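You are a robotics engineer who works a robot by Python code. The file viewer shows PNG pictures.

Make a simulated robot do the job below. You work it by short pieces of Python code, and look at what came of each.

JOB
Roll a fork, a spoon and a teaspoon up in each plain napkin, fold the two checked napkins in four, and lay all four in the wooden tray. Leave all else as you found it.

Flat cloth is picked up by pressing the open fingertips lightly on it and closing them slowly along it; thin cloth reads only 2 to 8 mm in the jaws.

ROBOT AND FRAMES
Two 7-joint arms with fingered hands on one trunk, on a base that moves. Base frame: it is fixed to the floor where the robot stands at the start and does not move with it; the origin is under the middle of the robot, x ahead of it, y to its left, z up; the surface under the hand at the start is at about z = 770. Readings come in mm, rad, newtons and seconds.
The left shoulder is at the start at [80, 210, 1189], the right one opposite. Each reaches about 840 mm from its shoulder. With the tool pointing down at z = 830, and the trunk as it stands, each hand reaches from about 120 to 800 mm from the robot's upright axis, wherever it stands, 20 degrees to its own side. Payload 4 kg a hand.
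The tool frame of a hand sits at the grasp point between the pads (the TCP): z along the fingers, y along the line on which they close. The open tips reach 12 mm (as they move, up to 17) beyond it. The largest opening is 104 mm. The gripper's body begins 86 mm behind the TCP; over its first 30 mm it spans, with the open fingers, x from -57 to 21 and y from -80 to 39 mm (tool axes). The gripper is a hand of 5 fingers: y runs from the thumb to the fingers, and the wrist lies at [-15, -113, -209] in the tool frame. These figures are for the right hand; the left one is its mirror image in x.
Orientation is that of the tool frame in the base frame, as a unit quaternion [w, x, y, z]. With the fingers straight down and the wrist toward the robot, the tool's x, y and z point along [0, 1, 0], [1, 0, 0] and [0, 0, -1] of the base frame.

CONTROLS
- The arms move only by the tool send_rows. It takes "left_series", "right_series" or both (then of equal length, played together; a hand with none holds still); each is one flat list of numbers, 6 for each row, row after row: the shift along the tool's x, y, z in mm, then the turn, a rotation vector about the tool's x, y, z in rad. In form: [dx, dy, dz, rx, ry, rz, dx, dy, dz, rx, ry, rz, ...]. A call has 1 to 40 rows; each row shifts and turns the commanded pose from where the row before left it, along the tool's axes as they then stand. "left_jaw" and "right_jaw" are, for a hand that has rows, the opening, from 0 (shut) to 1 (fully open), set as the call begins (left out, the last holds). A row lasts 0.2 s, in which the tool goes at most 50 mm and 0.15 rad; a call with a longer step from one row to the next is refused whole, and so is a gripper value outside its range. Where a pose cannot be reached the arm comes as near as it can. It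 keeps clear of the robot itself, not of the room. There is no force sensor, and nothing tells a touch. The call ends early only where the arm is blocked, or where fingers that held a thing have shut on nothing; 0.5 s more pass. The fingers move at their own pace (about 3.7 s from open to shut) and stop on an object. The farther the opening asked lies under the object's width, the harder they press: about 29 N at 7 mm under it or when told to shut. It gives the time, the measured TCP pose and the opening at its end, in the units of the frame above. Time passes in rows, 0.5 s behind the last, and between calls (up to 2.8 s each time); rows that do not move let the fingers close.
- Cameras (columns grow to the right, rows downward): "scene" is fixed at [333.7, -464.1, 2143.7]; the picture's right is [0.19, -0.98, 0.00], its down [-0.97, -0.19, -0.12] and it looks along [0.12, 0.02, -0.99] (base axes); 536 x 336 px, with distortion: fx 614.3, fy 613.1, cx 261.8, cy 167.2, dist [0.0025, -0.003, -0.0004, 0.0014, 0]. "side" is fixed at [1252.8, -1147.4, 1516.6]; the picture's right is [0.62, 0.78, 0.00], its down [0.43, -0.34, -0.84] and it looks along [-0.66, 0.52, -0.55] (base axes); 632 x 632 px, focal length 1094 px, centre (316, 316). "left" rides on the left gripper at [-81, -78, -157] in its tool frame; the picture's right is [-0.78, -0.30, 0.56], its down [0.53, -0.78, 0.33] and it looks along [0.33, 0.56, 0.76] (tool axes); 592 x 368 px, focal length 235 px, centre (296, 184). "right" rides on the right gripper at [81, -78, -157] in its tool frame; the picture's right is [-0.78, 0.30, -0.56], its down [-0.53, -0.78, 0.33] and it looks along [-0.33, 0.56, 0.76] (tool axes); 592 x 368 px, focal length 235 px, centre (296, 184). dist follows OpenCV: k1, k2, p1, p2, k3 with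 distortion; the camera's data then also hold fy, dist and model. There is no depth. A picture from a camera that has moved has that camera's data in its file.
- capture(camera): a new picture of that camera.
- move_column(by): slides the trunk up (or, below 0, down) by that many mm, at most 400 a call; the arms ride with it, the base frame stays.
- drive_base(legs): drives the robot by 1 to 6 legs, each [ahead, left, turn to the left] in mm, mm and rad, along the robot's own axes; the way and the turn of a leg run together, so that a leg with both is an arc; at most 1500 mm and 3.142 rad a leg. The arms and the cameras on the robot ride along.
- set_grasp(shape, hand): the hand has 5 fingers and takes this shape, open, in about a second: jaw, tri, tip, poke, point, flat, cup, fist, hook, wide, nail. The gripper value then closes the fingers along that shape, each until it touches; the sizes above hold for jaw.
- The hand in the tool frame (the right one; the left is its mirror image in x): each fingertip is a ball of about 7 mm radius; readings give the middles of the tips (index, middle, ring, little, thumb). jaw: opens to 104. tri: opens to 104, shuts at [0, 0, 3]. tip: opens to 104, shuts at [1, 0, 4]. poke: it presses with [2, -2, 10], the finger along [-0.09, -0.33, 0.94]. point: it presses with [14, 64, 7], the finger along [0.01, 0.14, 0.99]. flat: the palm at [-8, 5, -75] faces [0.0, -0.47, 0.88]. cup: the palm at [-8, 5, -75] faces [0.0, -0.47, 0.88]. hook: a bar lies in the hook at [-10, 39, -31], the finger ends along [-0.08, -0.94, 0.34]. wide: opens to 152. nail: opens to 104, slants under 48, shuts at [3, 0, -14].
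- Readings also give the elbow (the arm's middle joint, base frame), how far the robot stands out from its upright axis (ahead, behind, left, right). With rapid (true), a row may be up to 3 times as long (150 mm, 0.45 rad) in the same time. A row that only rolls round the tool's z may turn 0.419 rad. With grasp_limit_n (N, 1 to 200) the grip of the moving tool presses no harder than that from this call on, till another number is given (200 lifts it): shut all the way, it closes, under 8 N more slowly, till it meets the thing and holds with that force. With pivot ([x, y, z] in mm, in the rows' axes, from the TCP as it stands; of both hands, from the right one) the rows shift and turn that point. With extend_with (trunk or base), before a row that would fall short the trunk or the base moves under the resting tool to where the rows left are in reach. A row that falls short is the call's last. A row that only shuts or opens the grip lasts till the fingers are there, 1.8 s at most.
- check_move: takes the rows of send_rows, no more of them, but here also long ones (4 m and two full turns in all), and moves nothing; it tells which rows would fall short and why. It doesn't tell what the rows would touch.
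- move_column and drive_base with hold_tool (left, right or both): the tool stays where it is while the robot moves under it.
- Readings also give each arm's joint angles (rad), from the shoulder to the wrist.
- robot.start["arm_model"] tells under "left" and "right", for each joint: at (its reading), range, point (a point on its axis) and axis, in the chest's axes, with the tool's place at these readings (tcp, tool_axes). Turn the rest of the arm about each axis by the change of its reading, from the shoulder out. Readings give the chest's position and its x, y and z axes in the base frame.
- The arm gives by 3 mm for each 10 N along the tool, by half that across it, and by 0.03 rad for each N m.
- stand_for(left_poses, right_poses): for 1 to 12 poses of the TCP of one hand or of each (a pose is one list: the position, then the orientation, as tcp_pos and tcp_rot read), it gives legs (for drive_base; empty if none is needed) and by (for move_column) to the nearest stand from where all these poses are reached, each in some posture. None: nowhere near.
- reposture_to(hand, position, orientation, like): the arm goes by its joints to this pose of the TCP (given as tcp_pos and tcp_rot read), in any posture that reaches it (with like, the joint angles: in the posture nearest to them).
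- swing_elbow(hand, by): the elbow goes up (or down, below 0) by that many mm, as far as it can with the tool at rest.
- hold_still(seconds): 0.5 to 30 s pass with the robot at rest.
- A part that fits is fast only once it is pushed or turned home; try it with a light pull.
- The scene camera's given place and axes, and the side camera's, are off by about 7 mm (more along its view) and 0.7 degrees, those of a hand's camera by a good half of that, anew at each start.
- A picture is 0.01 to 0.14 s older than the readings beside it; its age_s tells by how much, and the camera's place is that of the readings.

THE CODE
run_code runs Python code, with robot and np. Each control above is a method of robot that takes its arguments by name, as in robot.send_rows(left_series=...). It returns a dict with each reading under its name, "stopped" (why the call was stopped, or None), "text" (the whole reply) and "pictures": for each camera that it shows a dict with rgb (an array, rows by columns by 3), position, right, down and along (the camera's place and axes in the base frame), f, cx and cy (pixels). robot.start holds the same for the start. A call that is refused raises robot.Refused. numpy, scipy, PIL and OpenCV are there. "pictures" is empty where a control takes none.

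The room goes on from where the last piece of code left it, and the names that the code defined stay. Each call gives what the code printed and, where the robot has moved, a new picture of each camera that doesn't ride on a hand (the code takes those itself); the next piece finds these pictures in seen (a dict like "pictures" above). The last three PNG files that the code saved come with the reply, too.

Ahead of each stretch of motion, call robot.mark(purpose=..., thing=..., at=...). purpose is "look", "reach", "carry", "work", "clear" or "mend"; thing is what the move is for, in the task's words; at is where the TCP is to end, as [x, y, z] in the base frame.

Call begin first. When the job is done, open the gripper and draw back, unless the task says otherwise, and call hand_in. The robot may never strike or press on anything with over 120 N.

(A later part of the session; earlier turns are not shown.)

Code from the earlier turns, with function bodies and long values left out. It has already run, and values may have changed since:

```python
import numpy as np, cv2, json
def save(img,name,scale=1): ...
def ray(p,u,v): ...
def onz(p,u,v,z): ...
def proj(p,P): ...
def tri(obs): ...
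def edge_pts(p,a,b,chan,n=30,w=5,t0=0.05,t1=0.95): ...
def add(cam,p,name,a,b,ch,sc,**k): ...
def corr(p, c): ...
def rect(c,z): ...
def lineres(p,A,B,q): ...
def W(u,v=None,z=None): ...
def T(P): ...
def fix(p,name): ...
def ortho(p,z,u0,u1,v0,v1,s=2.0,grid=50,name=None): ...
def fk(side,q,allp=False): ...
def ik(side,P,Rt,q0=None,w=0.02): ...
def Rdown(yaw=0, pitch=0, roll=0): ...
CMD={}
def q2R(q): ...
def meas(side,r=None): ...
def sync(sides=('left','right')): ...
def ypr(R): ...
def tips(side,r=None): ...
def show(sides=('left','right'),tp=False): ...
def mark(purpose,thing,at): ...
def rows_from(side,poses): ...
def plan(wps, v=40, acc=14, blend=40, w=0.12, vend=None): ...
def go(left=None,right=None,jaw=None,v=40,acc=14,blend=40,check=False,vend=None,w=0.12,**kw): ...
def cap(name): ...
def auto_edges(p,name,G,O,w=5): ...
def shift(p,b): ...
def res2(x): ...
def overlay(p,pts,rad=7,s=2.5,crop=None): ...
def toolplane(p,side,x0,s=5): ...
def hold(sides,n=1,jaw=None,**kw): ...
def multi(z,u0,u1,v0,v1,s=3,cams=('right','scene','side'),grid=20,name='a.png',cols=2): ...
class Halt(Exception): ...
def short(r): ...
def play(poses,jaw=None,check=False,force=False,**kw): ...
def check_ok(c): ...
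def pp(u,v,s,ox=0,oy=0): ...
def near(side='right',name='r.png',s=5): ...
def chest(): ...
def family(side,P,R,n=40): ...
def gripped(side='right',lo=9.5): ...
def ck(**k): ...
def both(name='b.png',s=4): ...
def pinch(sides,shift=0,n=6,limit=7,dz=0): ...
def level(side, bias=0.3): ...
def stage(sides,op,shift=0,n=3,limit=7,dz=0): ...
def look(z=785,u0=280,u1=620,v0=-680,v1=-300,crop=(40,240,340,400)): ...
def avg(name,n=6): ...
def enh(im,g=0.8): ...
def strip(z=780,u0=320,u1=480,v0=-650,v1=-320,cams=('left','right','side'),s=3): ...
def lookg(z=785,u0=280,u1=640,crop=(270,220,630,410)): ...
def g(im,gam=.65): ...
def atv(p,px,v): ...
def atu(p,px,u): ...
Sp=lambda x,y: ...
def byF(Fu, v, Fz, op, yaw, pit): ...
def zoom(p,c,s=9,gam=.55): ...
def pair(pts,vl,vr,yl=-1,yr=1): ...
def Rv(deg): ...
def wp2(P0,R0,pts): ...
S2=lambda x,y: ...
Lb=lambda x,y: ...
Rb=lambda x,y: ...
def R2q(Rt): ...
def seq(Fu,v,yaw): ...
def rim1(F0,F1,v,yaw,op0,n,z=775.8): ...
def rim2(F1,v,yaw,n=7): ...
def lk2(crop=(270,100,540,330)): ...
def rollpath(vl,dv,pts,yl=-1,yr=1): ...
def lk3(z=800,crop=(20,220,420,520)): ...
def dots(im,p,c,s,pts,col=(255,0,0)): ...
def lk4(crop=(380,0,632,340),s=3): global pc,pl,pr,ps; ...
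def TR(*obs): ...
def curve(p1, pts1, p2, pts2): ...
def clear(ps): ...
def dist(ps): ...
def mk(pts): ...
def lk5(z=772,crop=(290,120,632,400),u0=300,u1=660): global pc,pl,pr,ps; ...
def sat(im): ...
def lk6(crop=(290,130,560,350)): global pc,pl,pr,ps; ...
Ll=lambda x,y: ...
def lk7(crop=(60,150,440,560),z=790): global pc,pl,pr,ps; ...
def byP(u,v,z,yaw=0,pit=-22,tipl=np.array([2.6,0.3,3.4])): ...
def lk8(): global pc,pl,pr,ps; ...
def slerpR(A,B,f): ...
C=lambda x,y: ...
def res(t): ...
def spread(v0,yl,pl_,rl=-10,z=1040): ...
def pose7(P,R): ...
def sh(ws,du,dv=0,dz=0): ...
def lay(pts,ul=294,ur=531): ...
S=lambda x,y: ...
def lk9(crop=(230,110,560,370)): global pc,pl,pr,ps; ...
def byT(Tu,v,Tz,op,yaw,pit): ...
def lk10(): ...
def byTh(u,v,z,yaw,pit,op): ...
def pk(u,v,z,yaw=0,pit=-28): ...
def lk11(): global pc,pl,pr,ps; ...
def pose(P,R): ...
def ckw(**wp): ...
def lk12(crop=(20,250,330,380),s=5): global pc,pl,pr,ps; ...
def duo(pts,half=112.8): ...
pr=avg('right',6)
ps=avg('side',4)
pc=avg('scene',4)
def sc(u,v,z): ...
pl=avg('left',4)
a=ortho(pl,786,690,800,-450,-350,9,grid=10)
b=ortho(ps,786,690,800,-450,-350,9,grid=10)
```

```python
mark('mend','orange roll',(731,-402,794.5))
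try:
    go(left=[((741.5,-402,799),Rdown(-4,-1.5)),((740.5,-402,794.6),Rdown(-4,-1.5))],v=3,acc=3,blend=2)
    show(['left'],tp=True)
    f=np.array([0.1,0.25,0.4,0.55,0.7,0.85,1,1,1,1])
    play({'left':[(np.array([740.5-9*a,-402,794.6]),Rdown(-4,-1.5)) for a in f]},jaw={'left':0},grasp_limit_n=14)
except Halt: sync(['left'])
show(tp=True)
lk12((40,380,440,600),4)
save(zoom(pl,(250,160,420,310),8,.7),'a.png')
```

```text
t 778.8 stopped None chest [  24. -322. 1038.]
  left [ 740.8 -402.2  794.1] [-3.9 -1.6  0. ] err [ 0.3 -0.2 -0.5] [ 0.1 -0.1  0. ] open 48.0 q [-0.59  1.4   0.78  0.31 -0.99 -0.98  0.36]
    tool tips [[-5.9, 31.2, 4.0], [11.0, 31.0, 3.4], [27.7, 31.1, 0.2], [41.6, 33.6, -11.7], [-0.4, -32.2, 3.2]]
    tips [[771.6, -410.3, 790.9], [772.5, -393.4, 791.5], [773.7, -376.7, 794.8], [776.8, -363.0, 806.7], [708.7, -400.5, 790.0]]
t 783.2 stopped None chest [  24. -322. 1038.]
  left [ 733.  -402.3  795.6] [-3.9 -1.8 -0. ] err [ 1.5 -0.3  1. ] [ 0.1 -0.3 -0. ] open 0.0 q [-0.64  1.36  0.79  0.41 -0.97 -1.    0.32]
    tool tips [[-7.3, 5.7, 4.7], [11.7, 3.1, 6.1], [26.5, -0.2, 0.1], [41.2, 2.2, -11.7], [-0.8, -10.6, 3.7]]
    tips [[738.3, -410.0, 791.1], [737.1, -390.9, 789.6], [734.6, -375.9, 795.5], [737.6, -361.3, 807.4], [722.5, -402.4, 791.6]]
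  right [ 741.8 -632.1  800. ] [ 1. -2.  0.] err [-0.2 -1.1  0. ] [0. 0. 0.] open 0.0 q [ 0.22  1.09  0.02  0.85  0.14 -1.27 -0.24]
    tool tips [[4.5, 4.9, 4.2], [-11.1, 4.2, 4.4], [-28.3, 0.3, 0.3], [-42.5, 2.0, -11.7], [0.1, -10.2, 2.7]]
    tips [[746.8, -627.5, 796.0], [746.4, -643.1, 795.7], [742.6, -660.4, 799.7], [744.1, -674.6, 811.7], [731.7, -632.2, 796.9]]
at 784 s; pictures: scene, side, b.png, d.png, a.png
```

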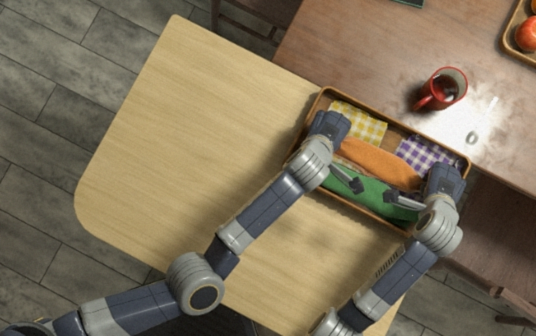

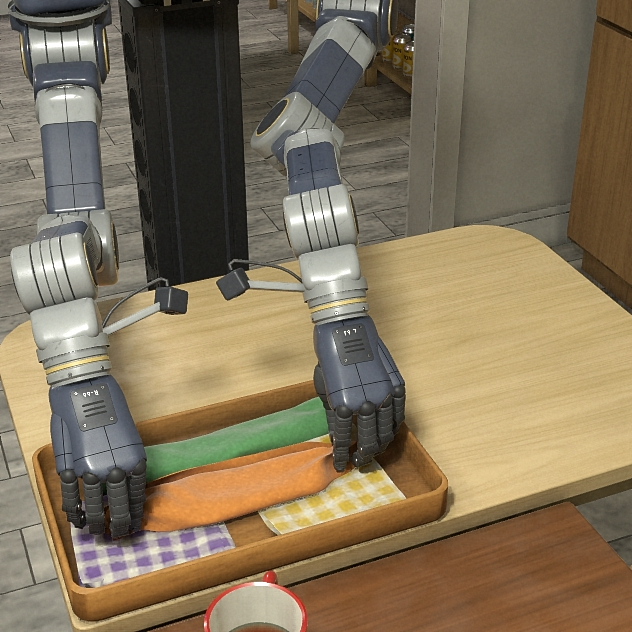

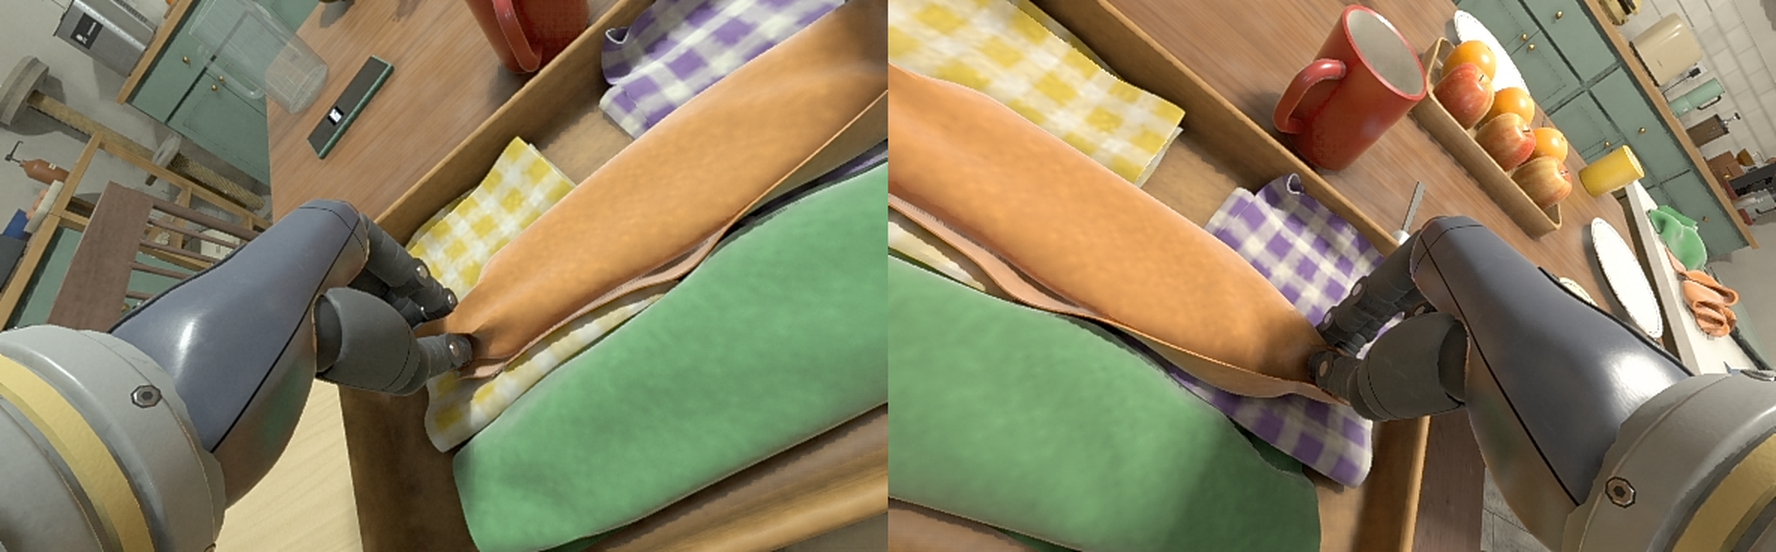

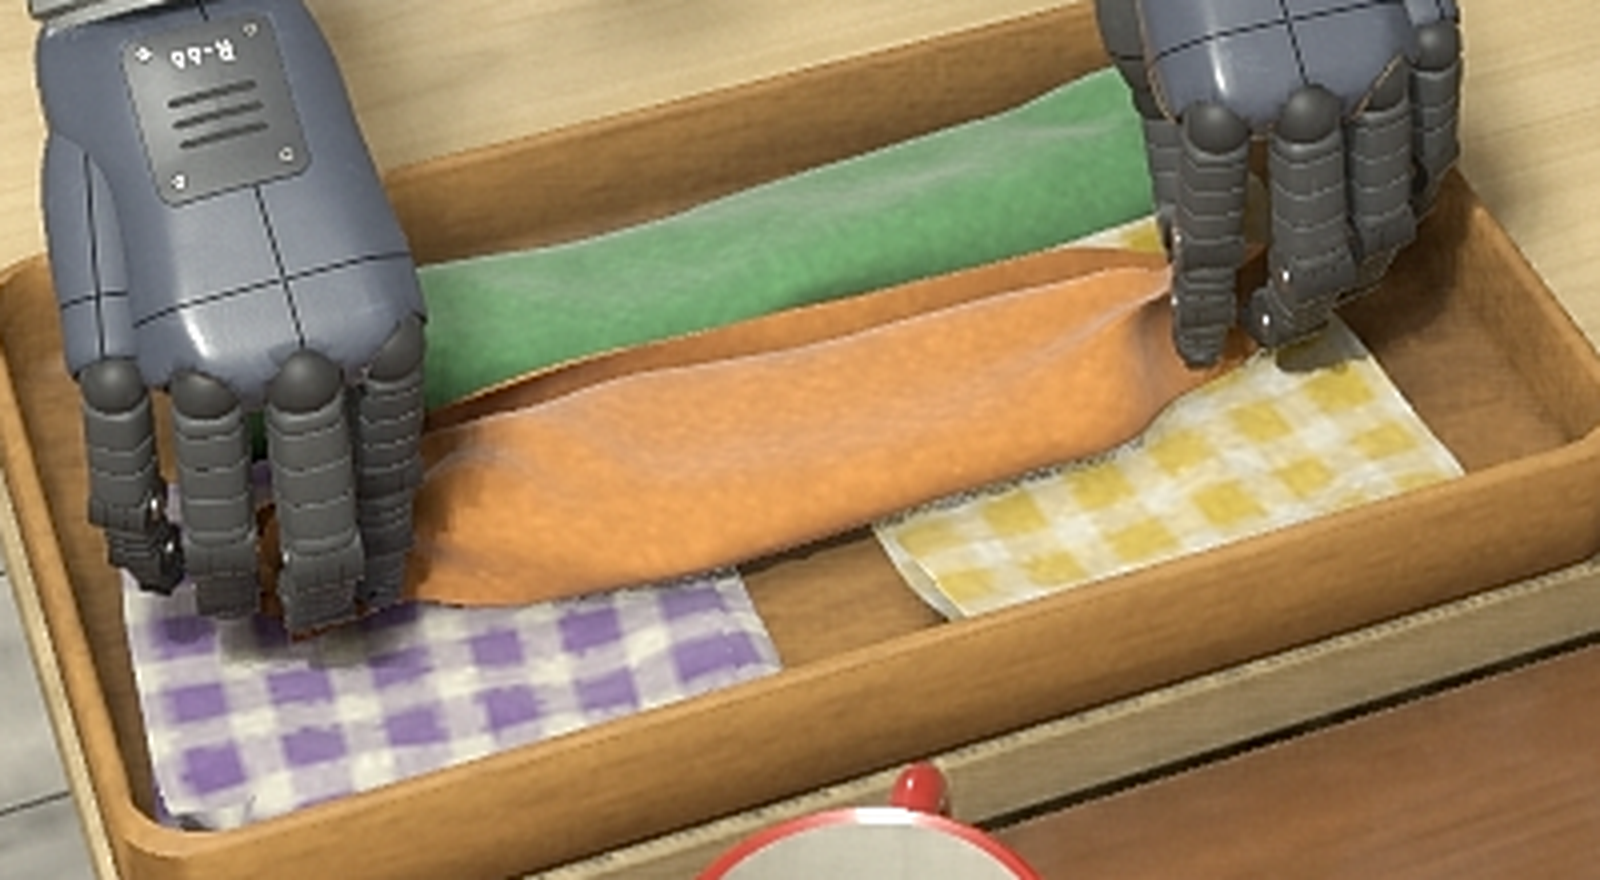

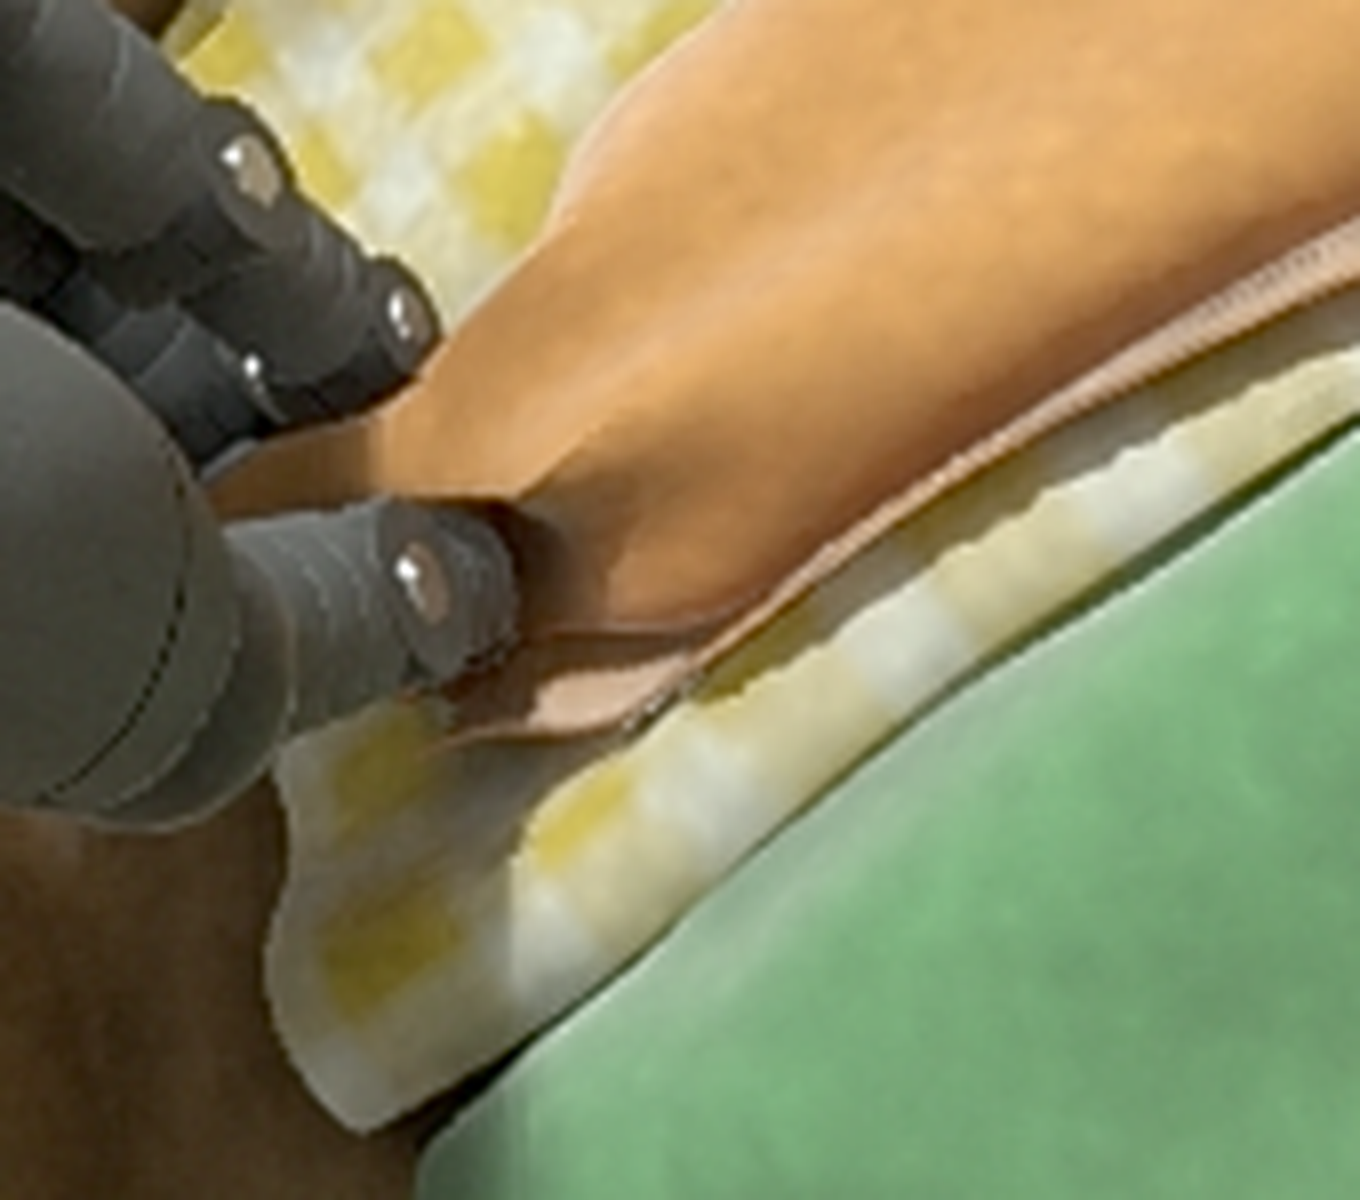

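```python
show(['left','right'],True)
lk12((40,380,440,600),4)
ortho(pc,800,600,860,-720,-310,3,name='a.png',grid=20)
print(CMD)
```

```text
t 783.2 stopped None chest [  24. -322. 1038.]
  left [ 733.  -402.3  795.6] [-3.9 -1.8 -0. ] err [ 1.5 -0.3  1. ] [ 0.1 -0.3 -0. ] open 0.0 q [-0.64  1.36  0.79  0.41 -0.97 -1.    0.32]
    tool tips [[-7.3, 5.7, 4.7], [11.7, 3.1, 6.1], [26.5, -0.2, 0.1], [41.2, 2.2, -11.7], [-0.8, -10.6, 3.7]]
    tips [[738.3, -410.0, 791.1], [737.1, -390.9, 789.6], [734.6, -375.9, 795.5], [737.6, -361.3, 807.4], [722.5, -402.4, 791.6]]
  right [ 741.8 -632.1  800. ] [ 1. -2.  0.] err [-0.2 -1.1  0. ] [0. 0. 0.] open 0.0 q [ 0.22  1.09  0.02  0.85  0.14 -1.27 -0.24]
    tool tips [[4.5, 4.9, 4.2], [-11.1, 4.2, 4.4], [-28.3, 0.3, 0.3], [-42.5, 2.0, -11.7], [0.1, -10.2, 2.7]]
    tips [[746.8, -627.5, 796.0], [746.4, -643.1, 795.7], [742.6, -660.4, 799.7], [744.1, -674.6, 811.7], [731.7, -632.2, 796.9]]
{'left': (array([ 731.5, -402. ,  794.6]), array([[ 0.07 ,  0.997,  0.026],
       [ 0.998, -0.07 , -0.002],
       [ 0.   ,  0.026, -1.   ]])), 'right': (array([ 742., -631.,  800.]), array([[-0.017,  0.999,  0.035],
       [ 1.   ,  0.017,  0.001],
       [ 0.   ,  0.035, -0.999]]))}
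at 784 s; pictures: b.png, d.png, a.png
```

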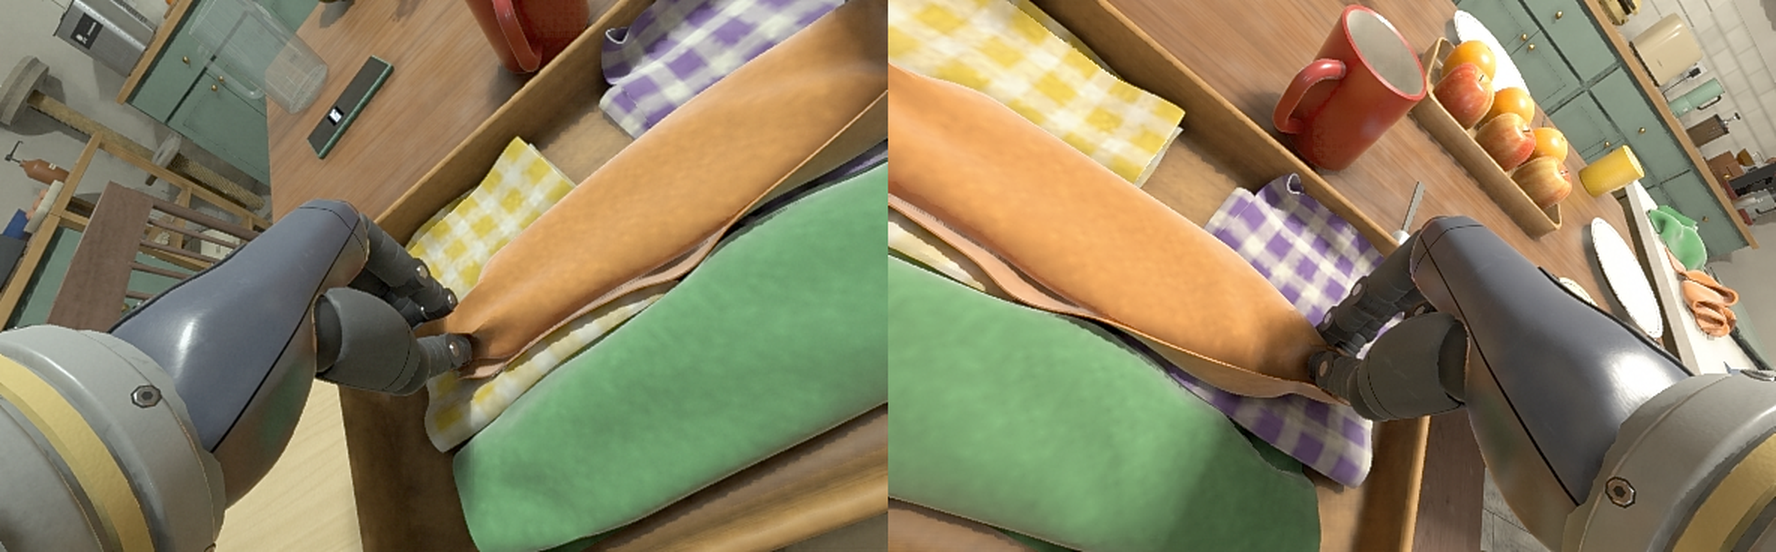

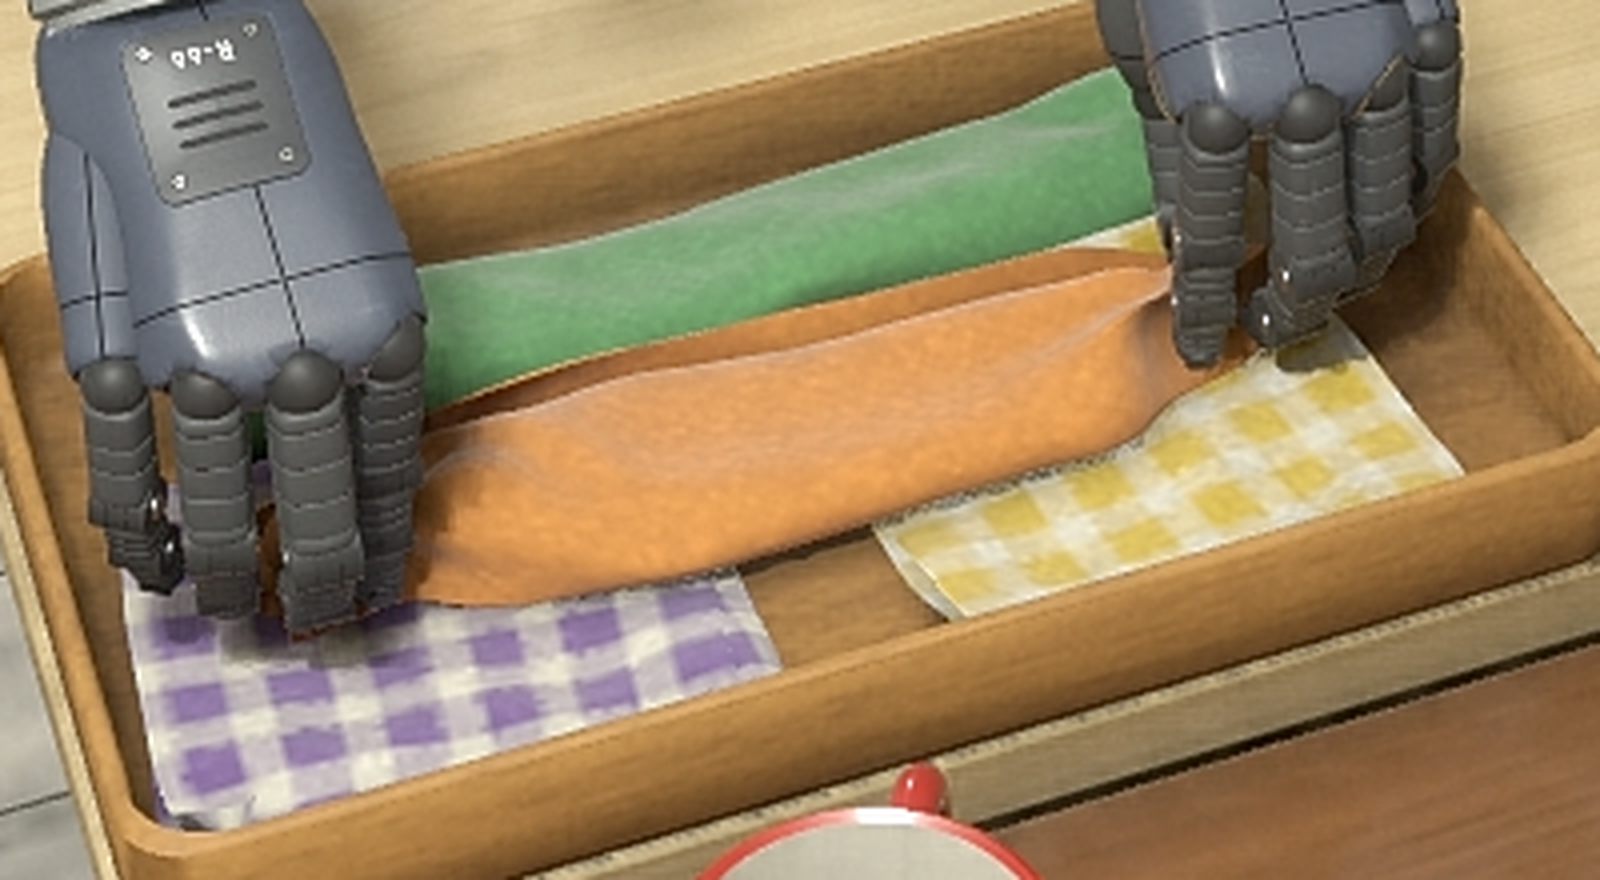

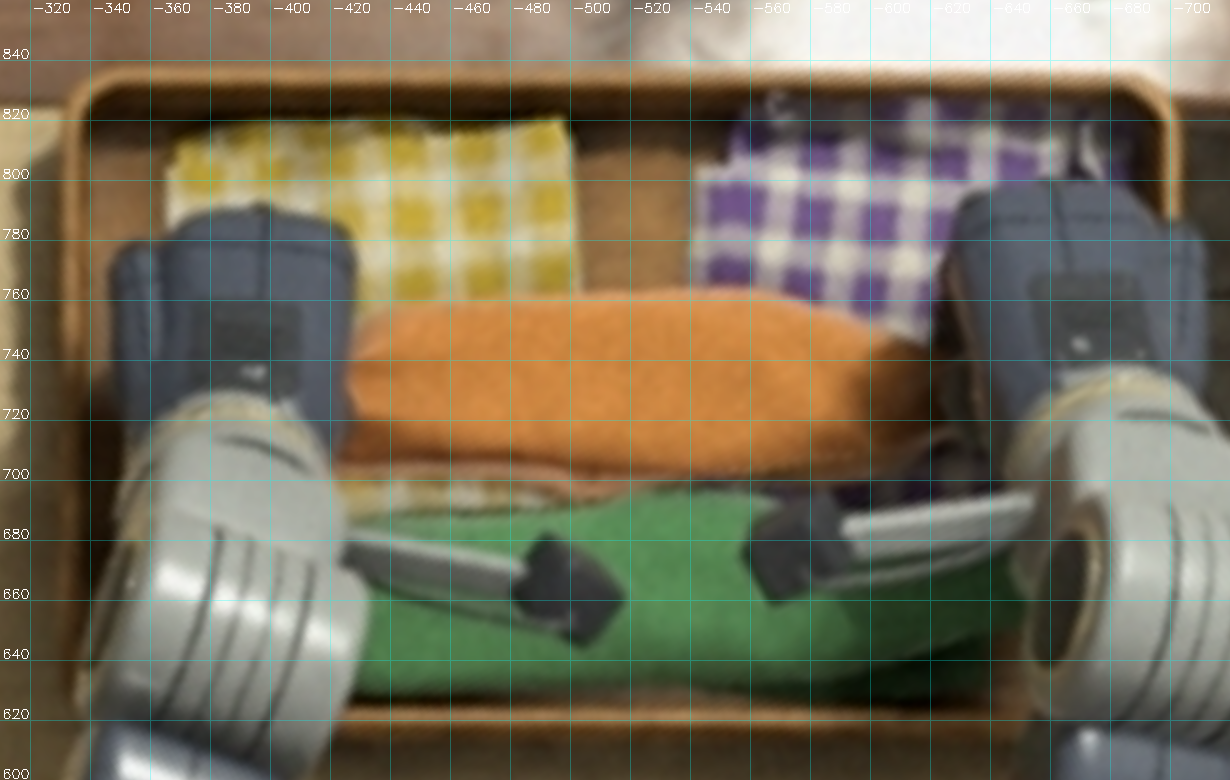

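```python
mark('carry','orange roll',(733,-402,817))
L=[(np.array([733,-402,817.]),Rdown(-4,-1.5))];R=[(np.array([741,-631,820.]),Rdown(1,-2))]
print(ck(left=L,right=R,v=7,acc=3.5))
try: go(left=L,right=R,v=7,acc=3.5)
except Halt: sync()
show(['left','right'],True)
lk12((40,380,440,600),4)
ortho(pc,800,600,860,-720,-310,3,name='a.png',grid=20)
```

```text
(5, ['every row is in reach'])
t 785.1 stopped None chest [  24. -322. 1038.]
  left [ 734.  -402.3  815.7] [-3.9 -1.6  0. ] err [ 1.  -0.3 -1.3] [ 0.1 -0.1  0. ] open 0.0 q [-0.63  1.4   0.78  0.41 -0.96 -1.04  0.31]
    tool tips [[-8.1, 4.7, 5.5], [11.7, 3.1, 6.1], [26.5, -0.2, 0.1], [41.2, 2.2, -11.7], [-0.8, -10.6, 3.7]]
    tips [[738.3, -410.7, 810.3], [738.1, -390.9, 809.7], [735.6, -375.9, 815.6], [738.7, -361.4, 827.5], [723.5, -402.4, 811.7]]
  right [ 741.2 -631.5  818.4] [ 1. -2.  0.] err [ 0.2 -0.5 -1.6] [0. 0. 0.] open 0.0 q [ 0.22  1.12  0.02  0.86  0.14 -1.31 -0.23]
    tool tips [[4.5, 4.9, 4.2], [-11.1, 4.2, 4.4], [-28.3, 0.3, 0.3], [-42.5, 2.0, -11.7], [0.1, -10.2, 2.7]]
    tips [[746.2, -627.0, 814.4], [745.8, -642.6, 814.1], [742.0, -659.8, 818.1], [743.6, -674.0, 830.1], [731.1, -631.6, 815.3]]
at 785 s; pictures: scene, side, b.png, d.png, a.png
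```

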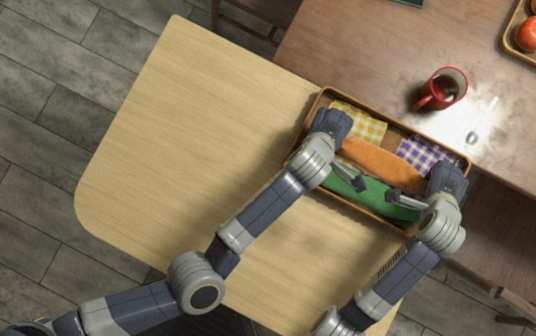

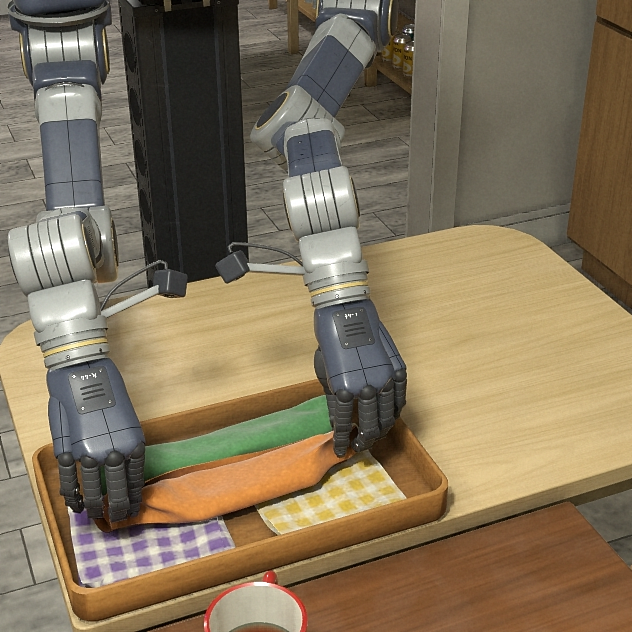

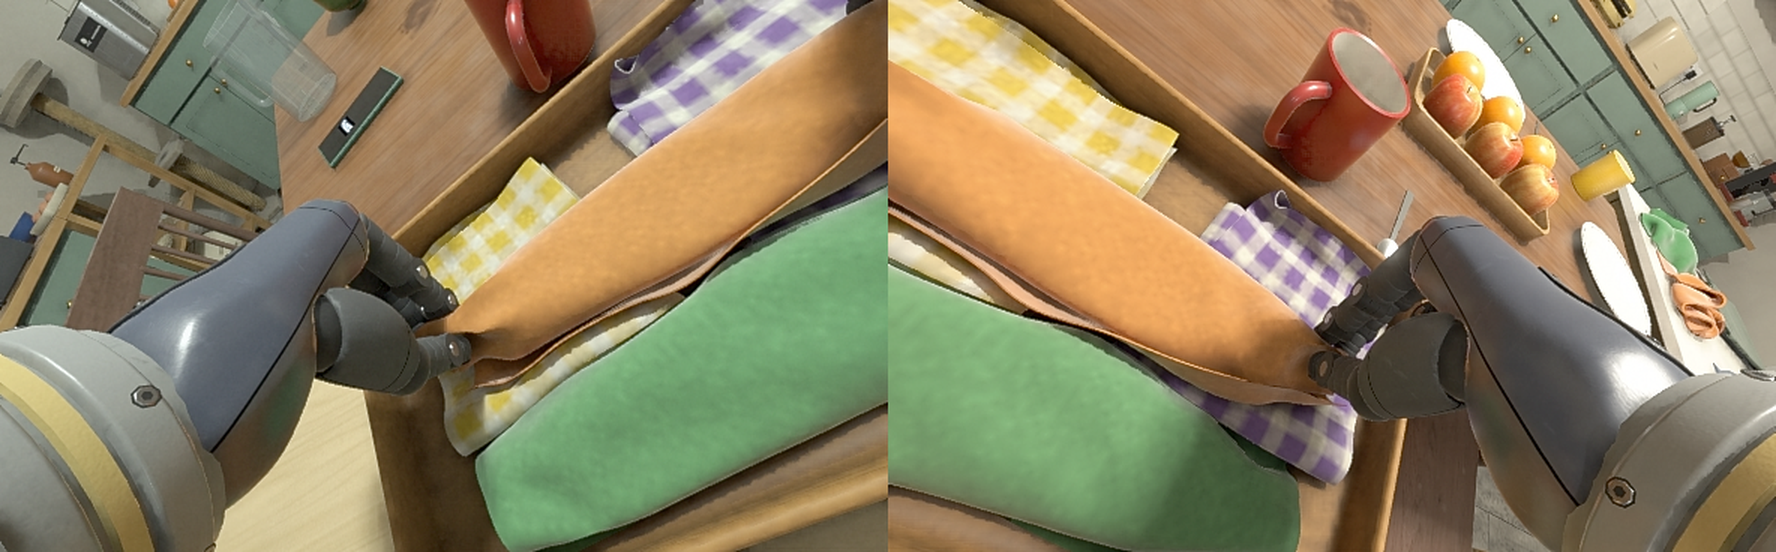

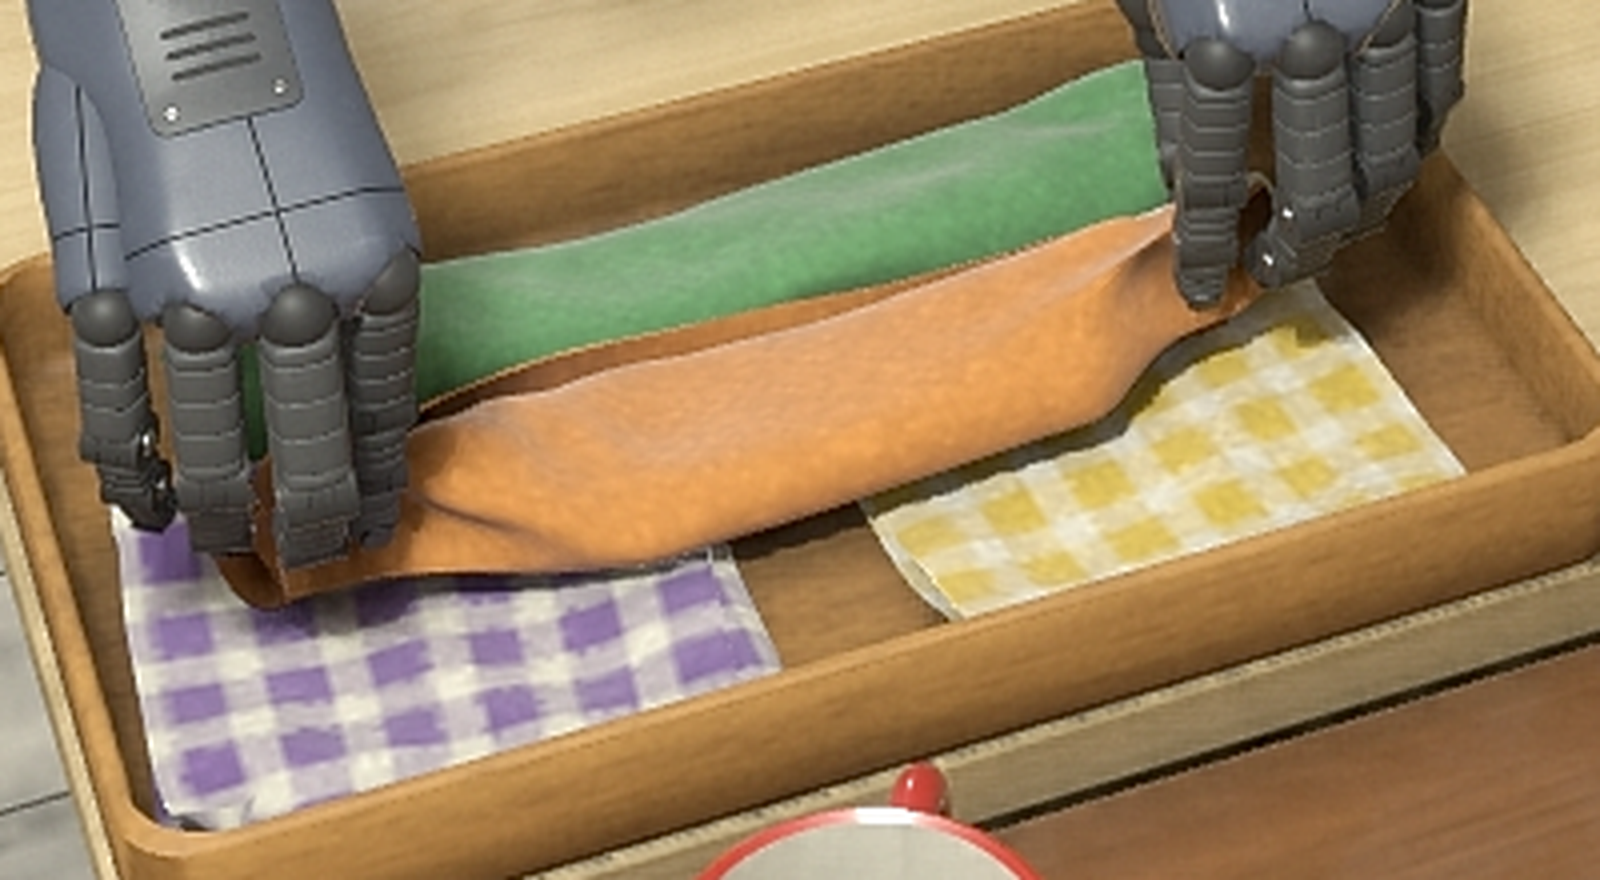

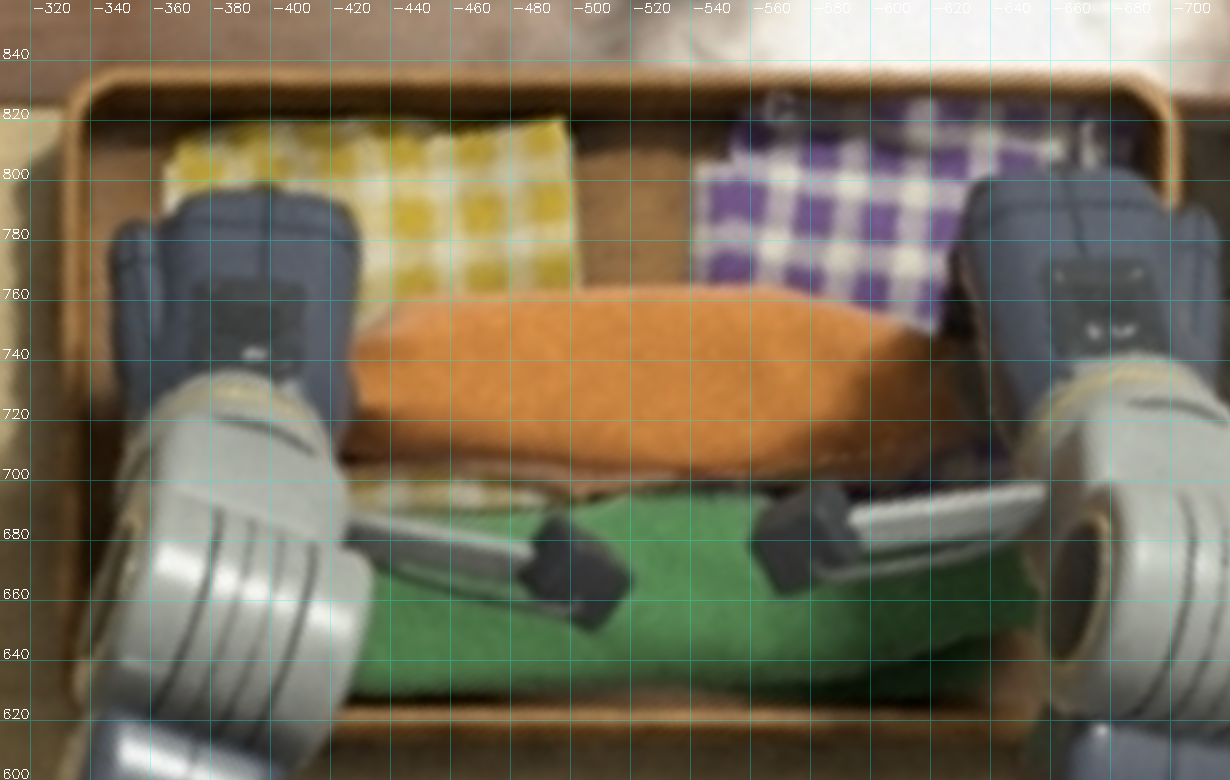

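```python
mark('carry','orange roll',(745,-402,858))
L=[(np.array([738,-402,835.]),Rdown(-4,-3)),(np.array([747,-402,858.]),Rdown(-4,-7))];R=[(np.array([743,-631,836.]),Rdown(1,-3)),(np.array([749,-631,858.]),Rdown(1,-7))]
print(ck(left=L,right=R,v=9,acc=4))
try: go(left=L,right=R,v=9,acc=4)
except Halt: sync()
show(['left','right'],True)
lk12((40,360,440,600),4)
ortho(pc,830,600,860,-720,-310,3,name='a.png',grid=20)
```

```text
(7, ['every row is in reach'])
t 787.0 stopped None chest [  24. -322. 1039.]
  left [ 747.9 -401.9  857.3] [-3.9 -6.7  0. ] err [ 0.9  0.1 -0.7] [0.1 0.3 0. ] open 0.0 q [-0.65  1.43  0.79  0.46 -1.   -1.02  0.29]
    tool tips [[-8.0, 5.6, 4.6], [11.7, 3.1, 6.1], [26.5, -0.2, 0.1], [41.2, 2.2, -11.7], [-0.8, -10.6, 3.7]]
    tips [[753.4, -410.2, 853.4], [752.4, -390.4, 851.6], [749.5, -375.4, 857.2], [751.4, -360.8, 869.2], [737.7, -402.0, 852.4]]
  right [ 749.3 -632.   856.7] [ 0.9 -7.1 -0.1] err [ 0.3 -1.  -1.3] [-0.1 -0.1 -0.1] open 0.0 q [ 0.22  1.13  0.03  0.93  0.16 -1.31 -0.24]
    tool tips [[4.5, 4.9, 4.2], [-11.1, 4.2, 4.4], [-28.3, 0.3, 0.3], [-42.5, 2.0, -11.7], [0.1, -10.2, 2.7]]
    tips [[754.6, -627.4, 853.1], [754.2, -643.0, 852.9], [750.1, -660.3, 856.5], [750.5, -674.5, 868.6], [739.5, -632.1, 852.8]]
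at 787 s; pictures: scene, side, b.png, d.png, a.png
```

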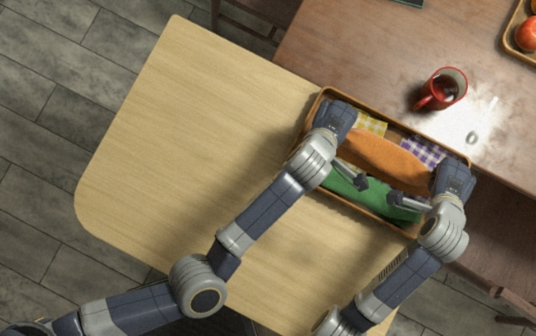

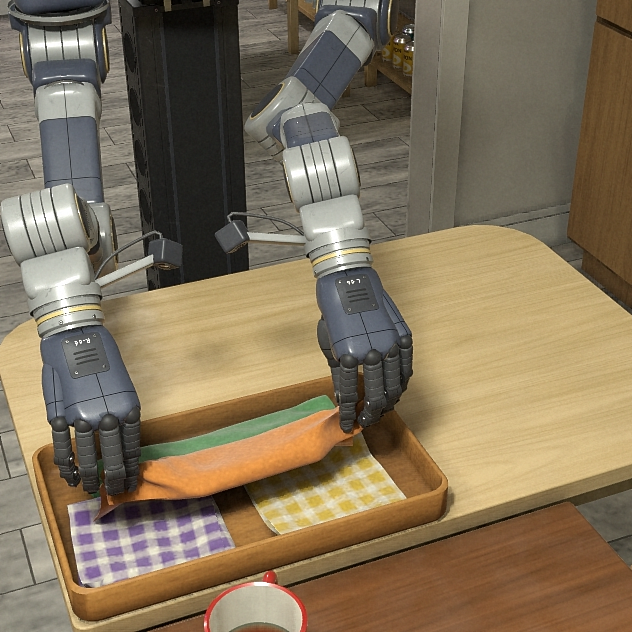

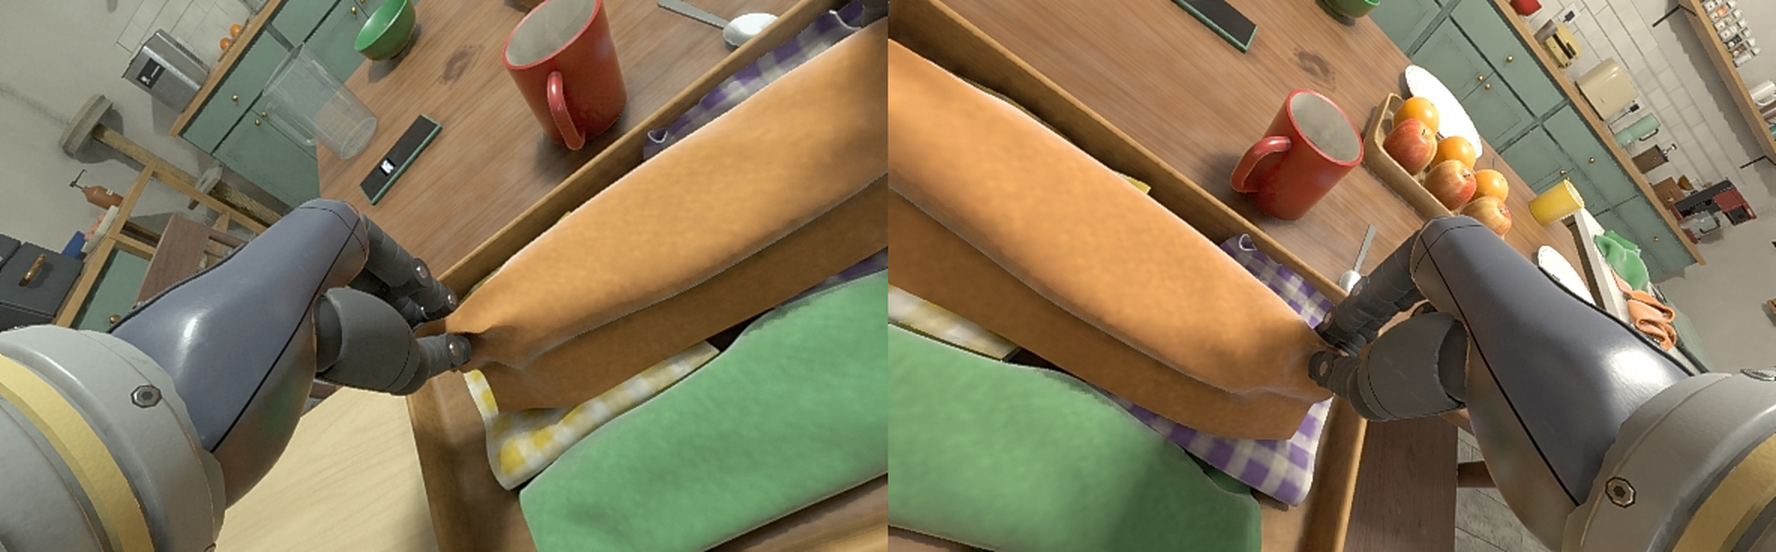

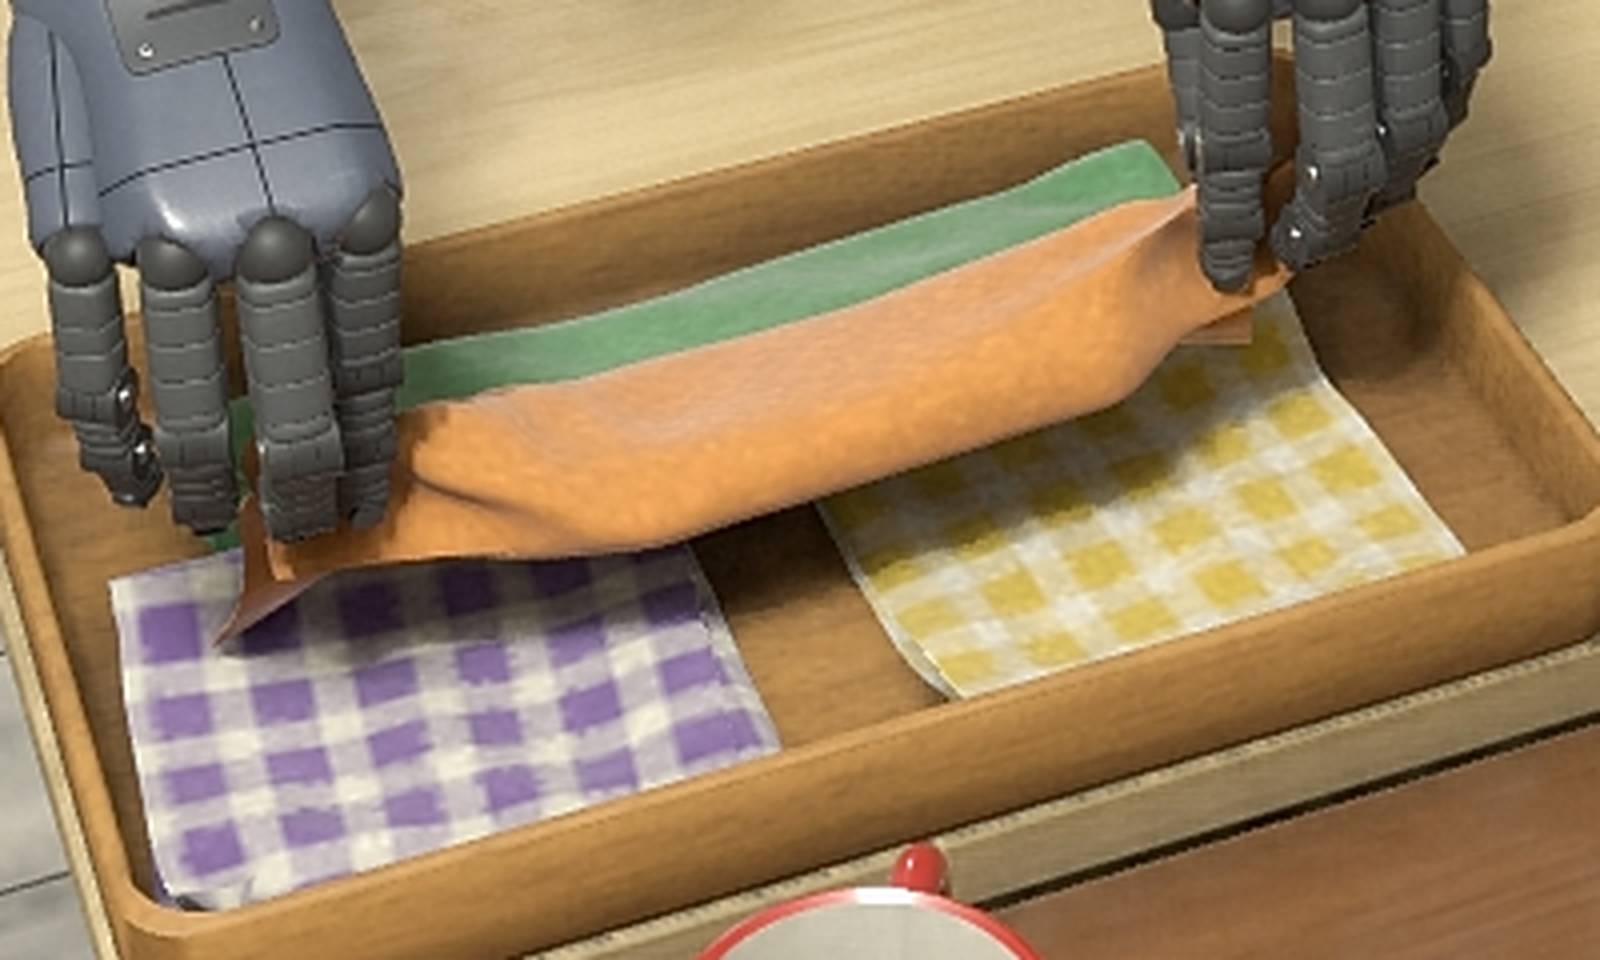

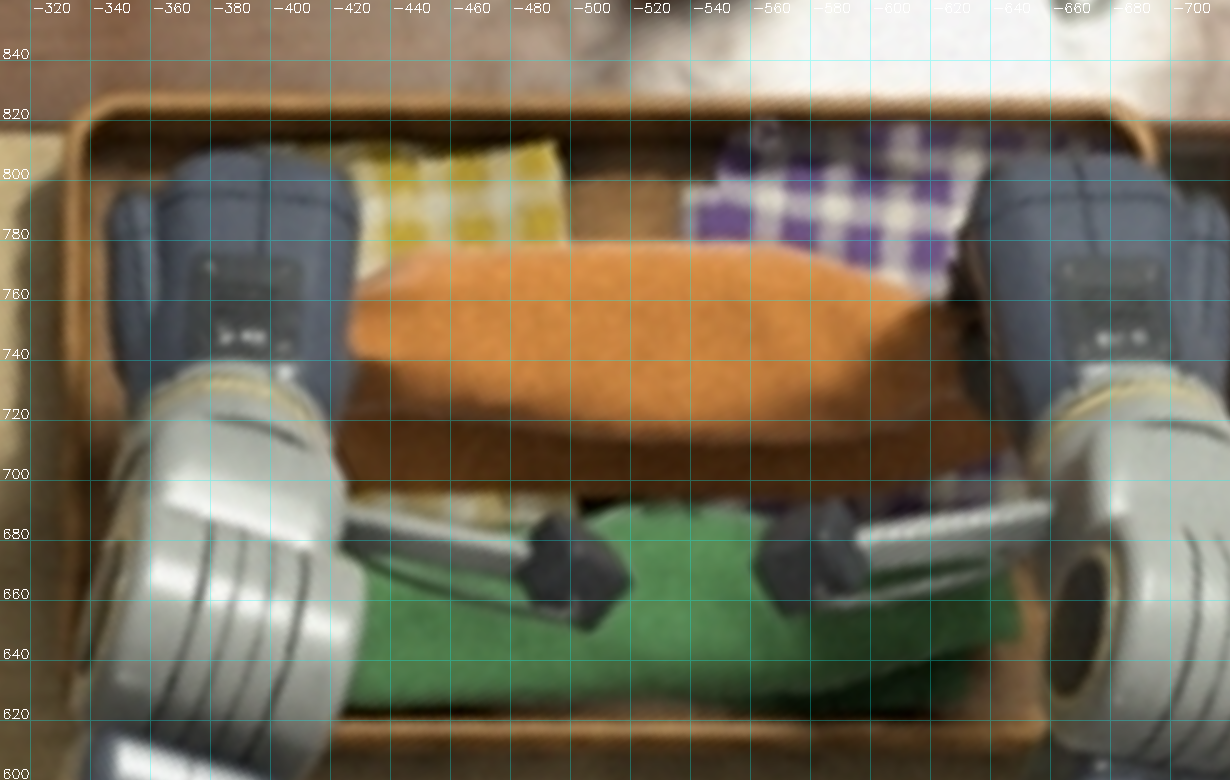

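```python
print(TR((pl,(332,273)),(ps,(352.75,446.25))))
print(TR((pr,(266.7,293.3)),(ps,(94,521.25))))
a=zoom(pl,(280,170,592,330),4,0.8);b=zoom(pr,(0,140,312,330),4,0.8)
save(a,'a.png',1);save(b,'b.png',1)
```

```text
(array([ 723. , -388.6,  794.5]), [0.0, 0.0])
(array([ 719.2, -659.3,  784.7]), [0.5, 0.5])
at 787 s; pictures: a.png, b.png
```

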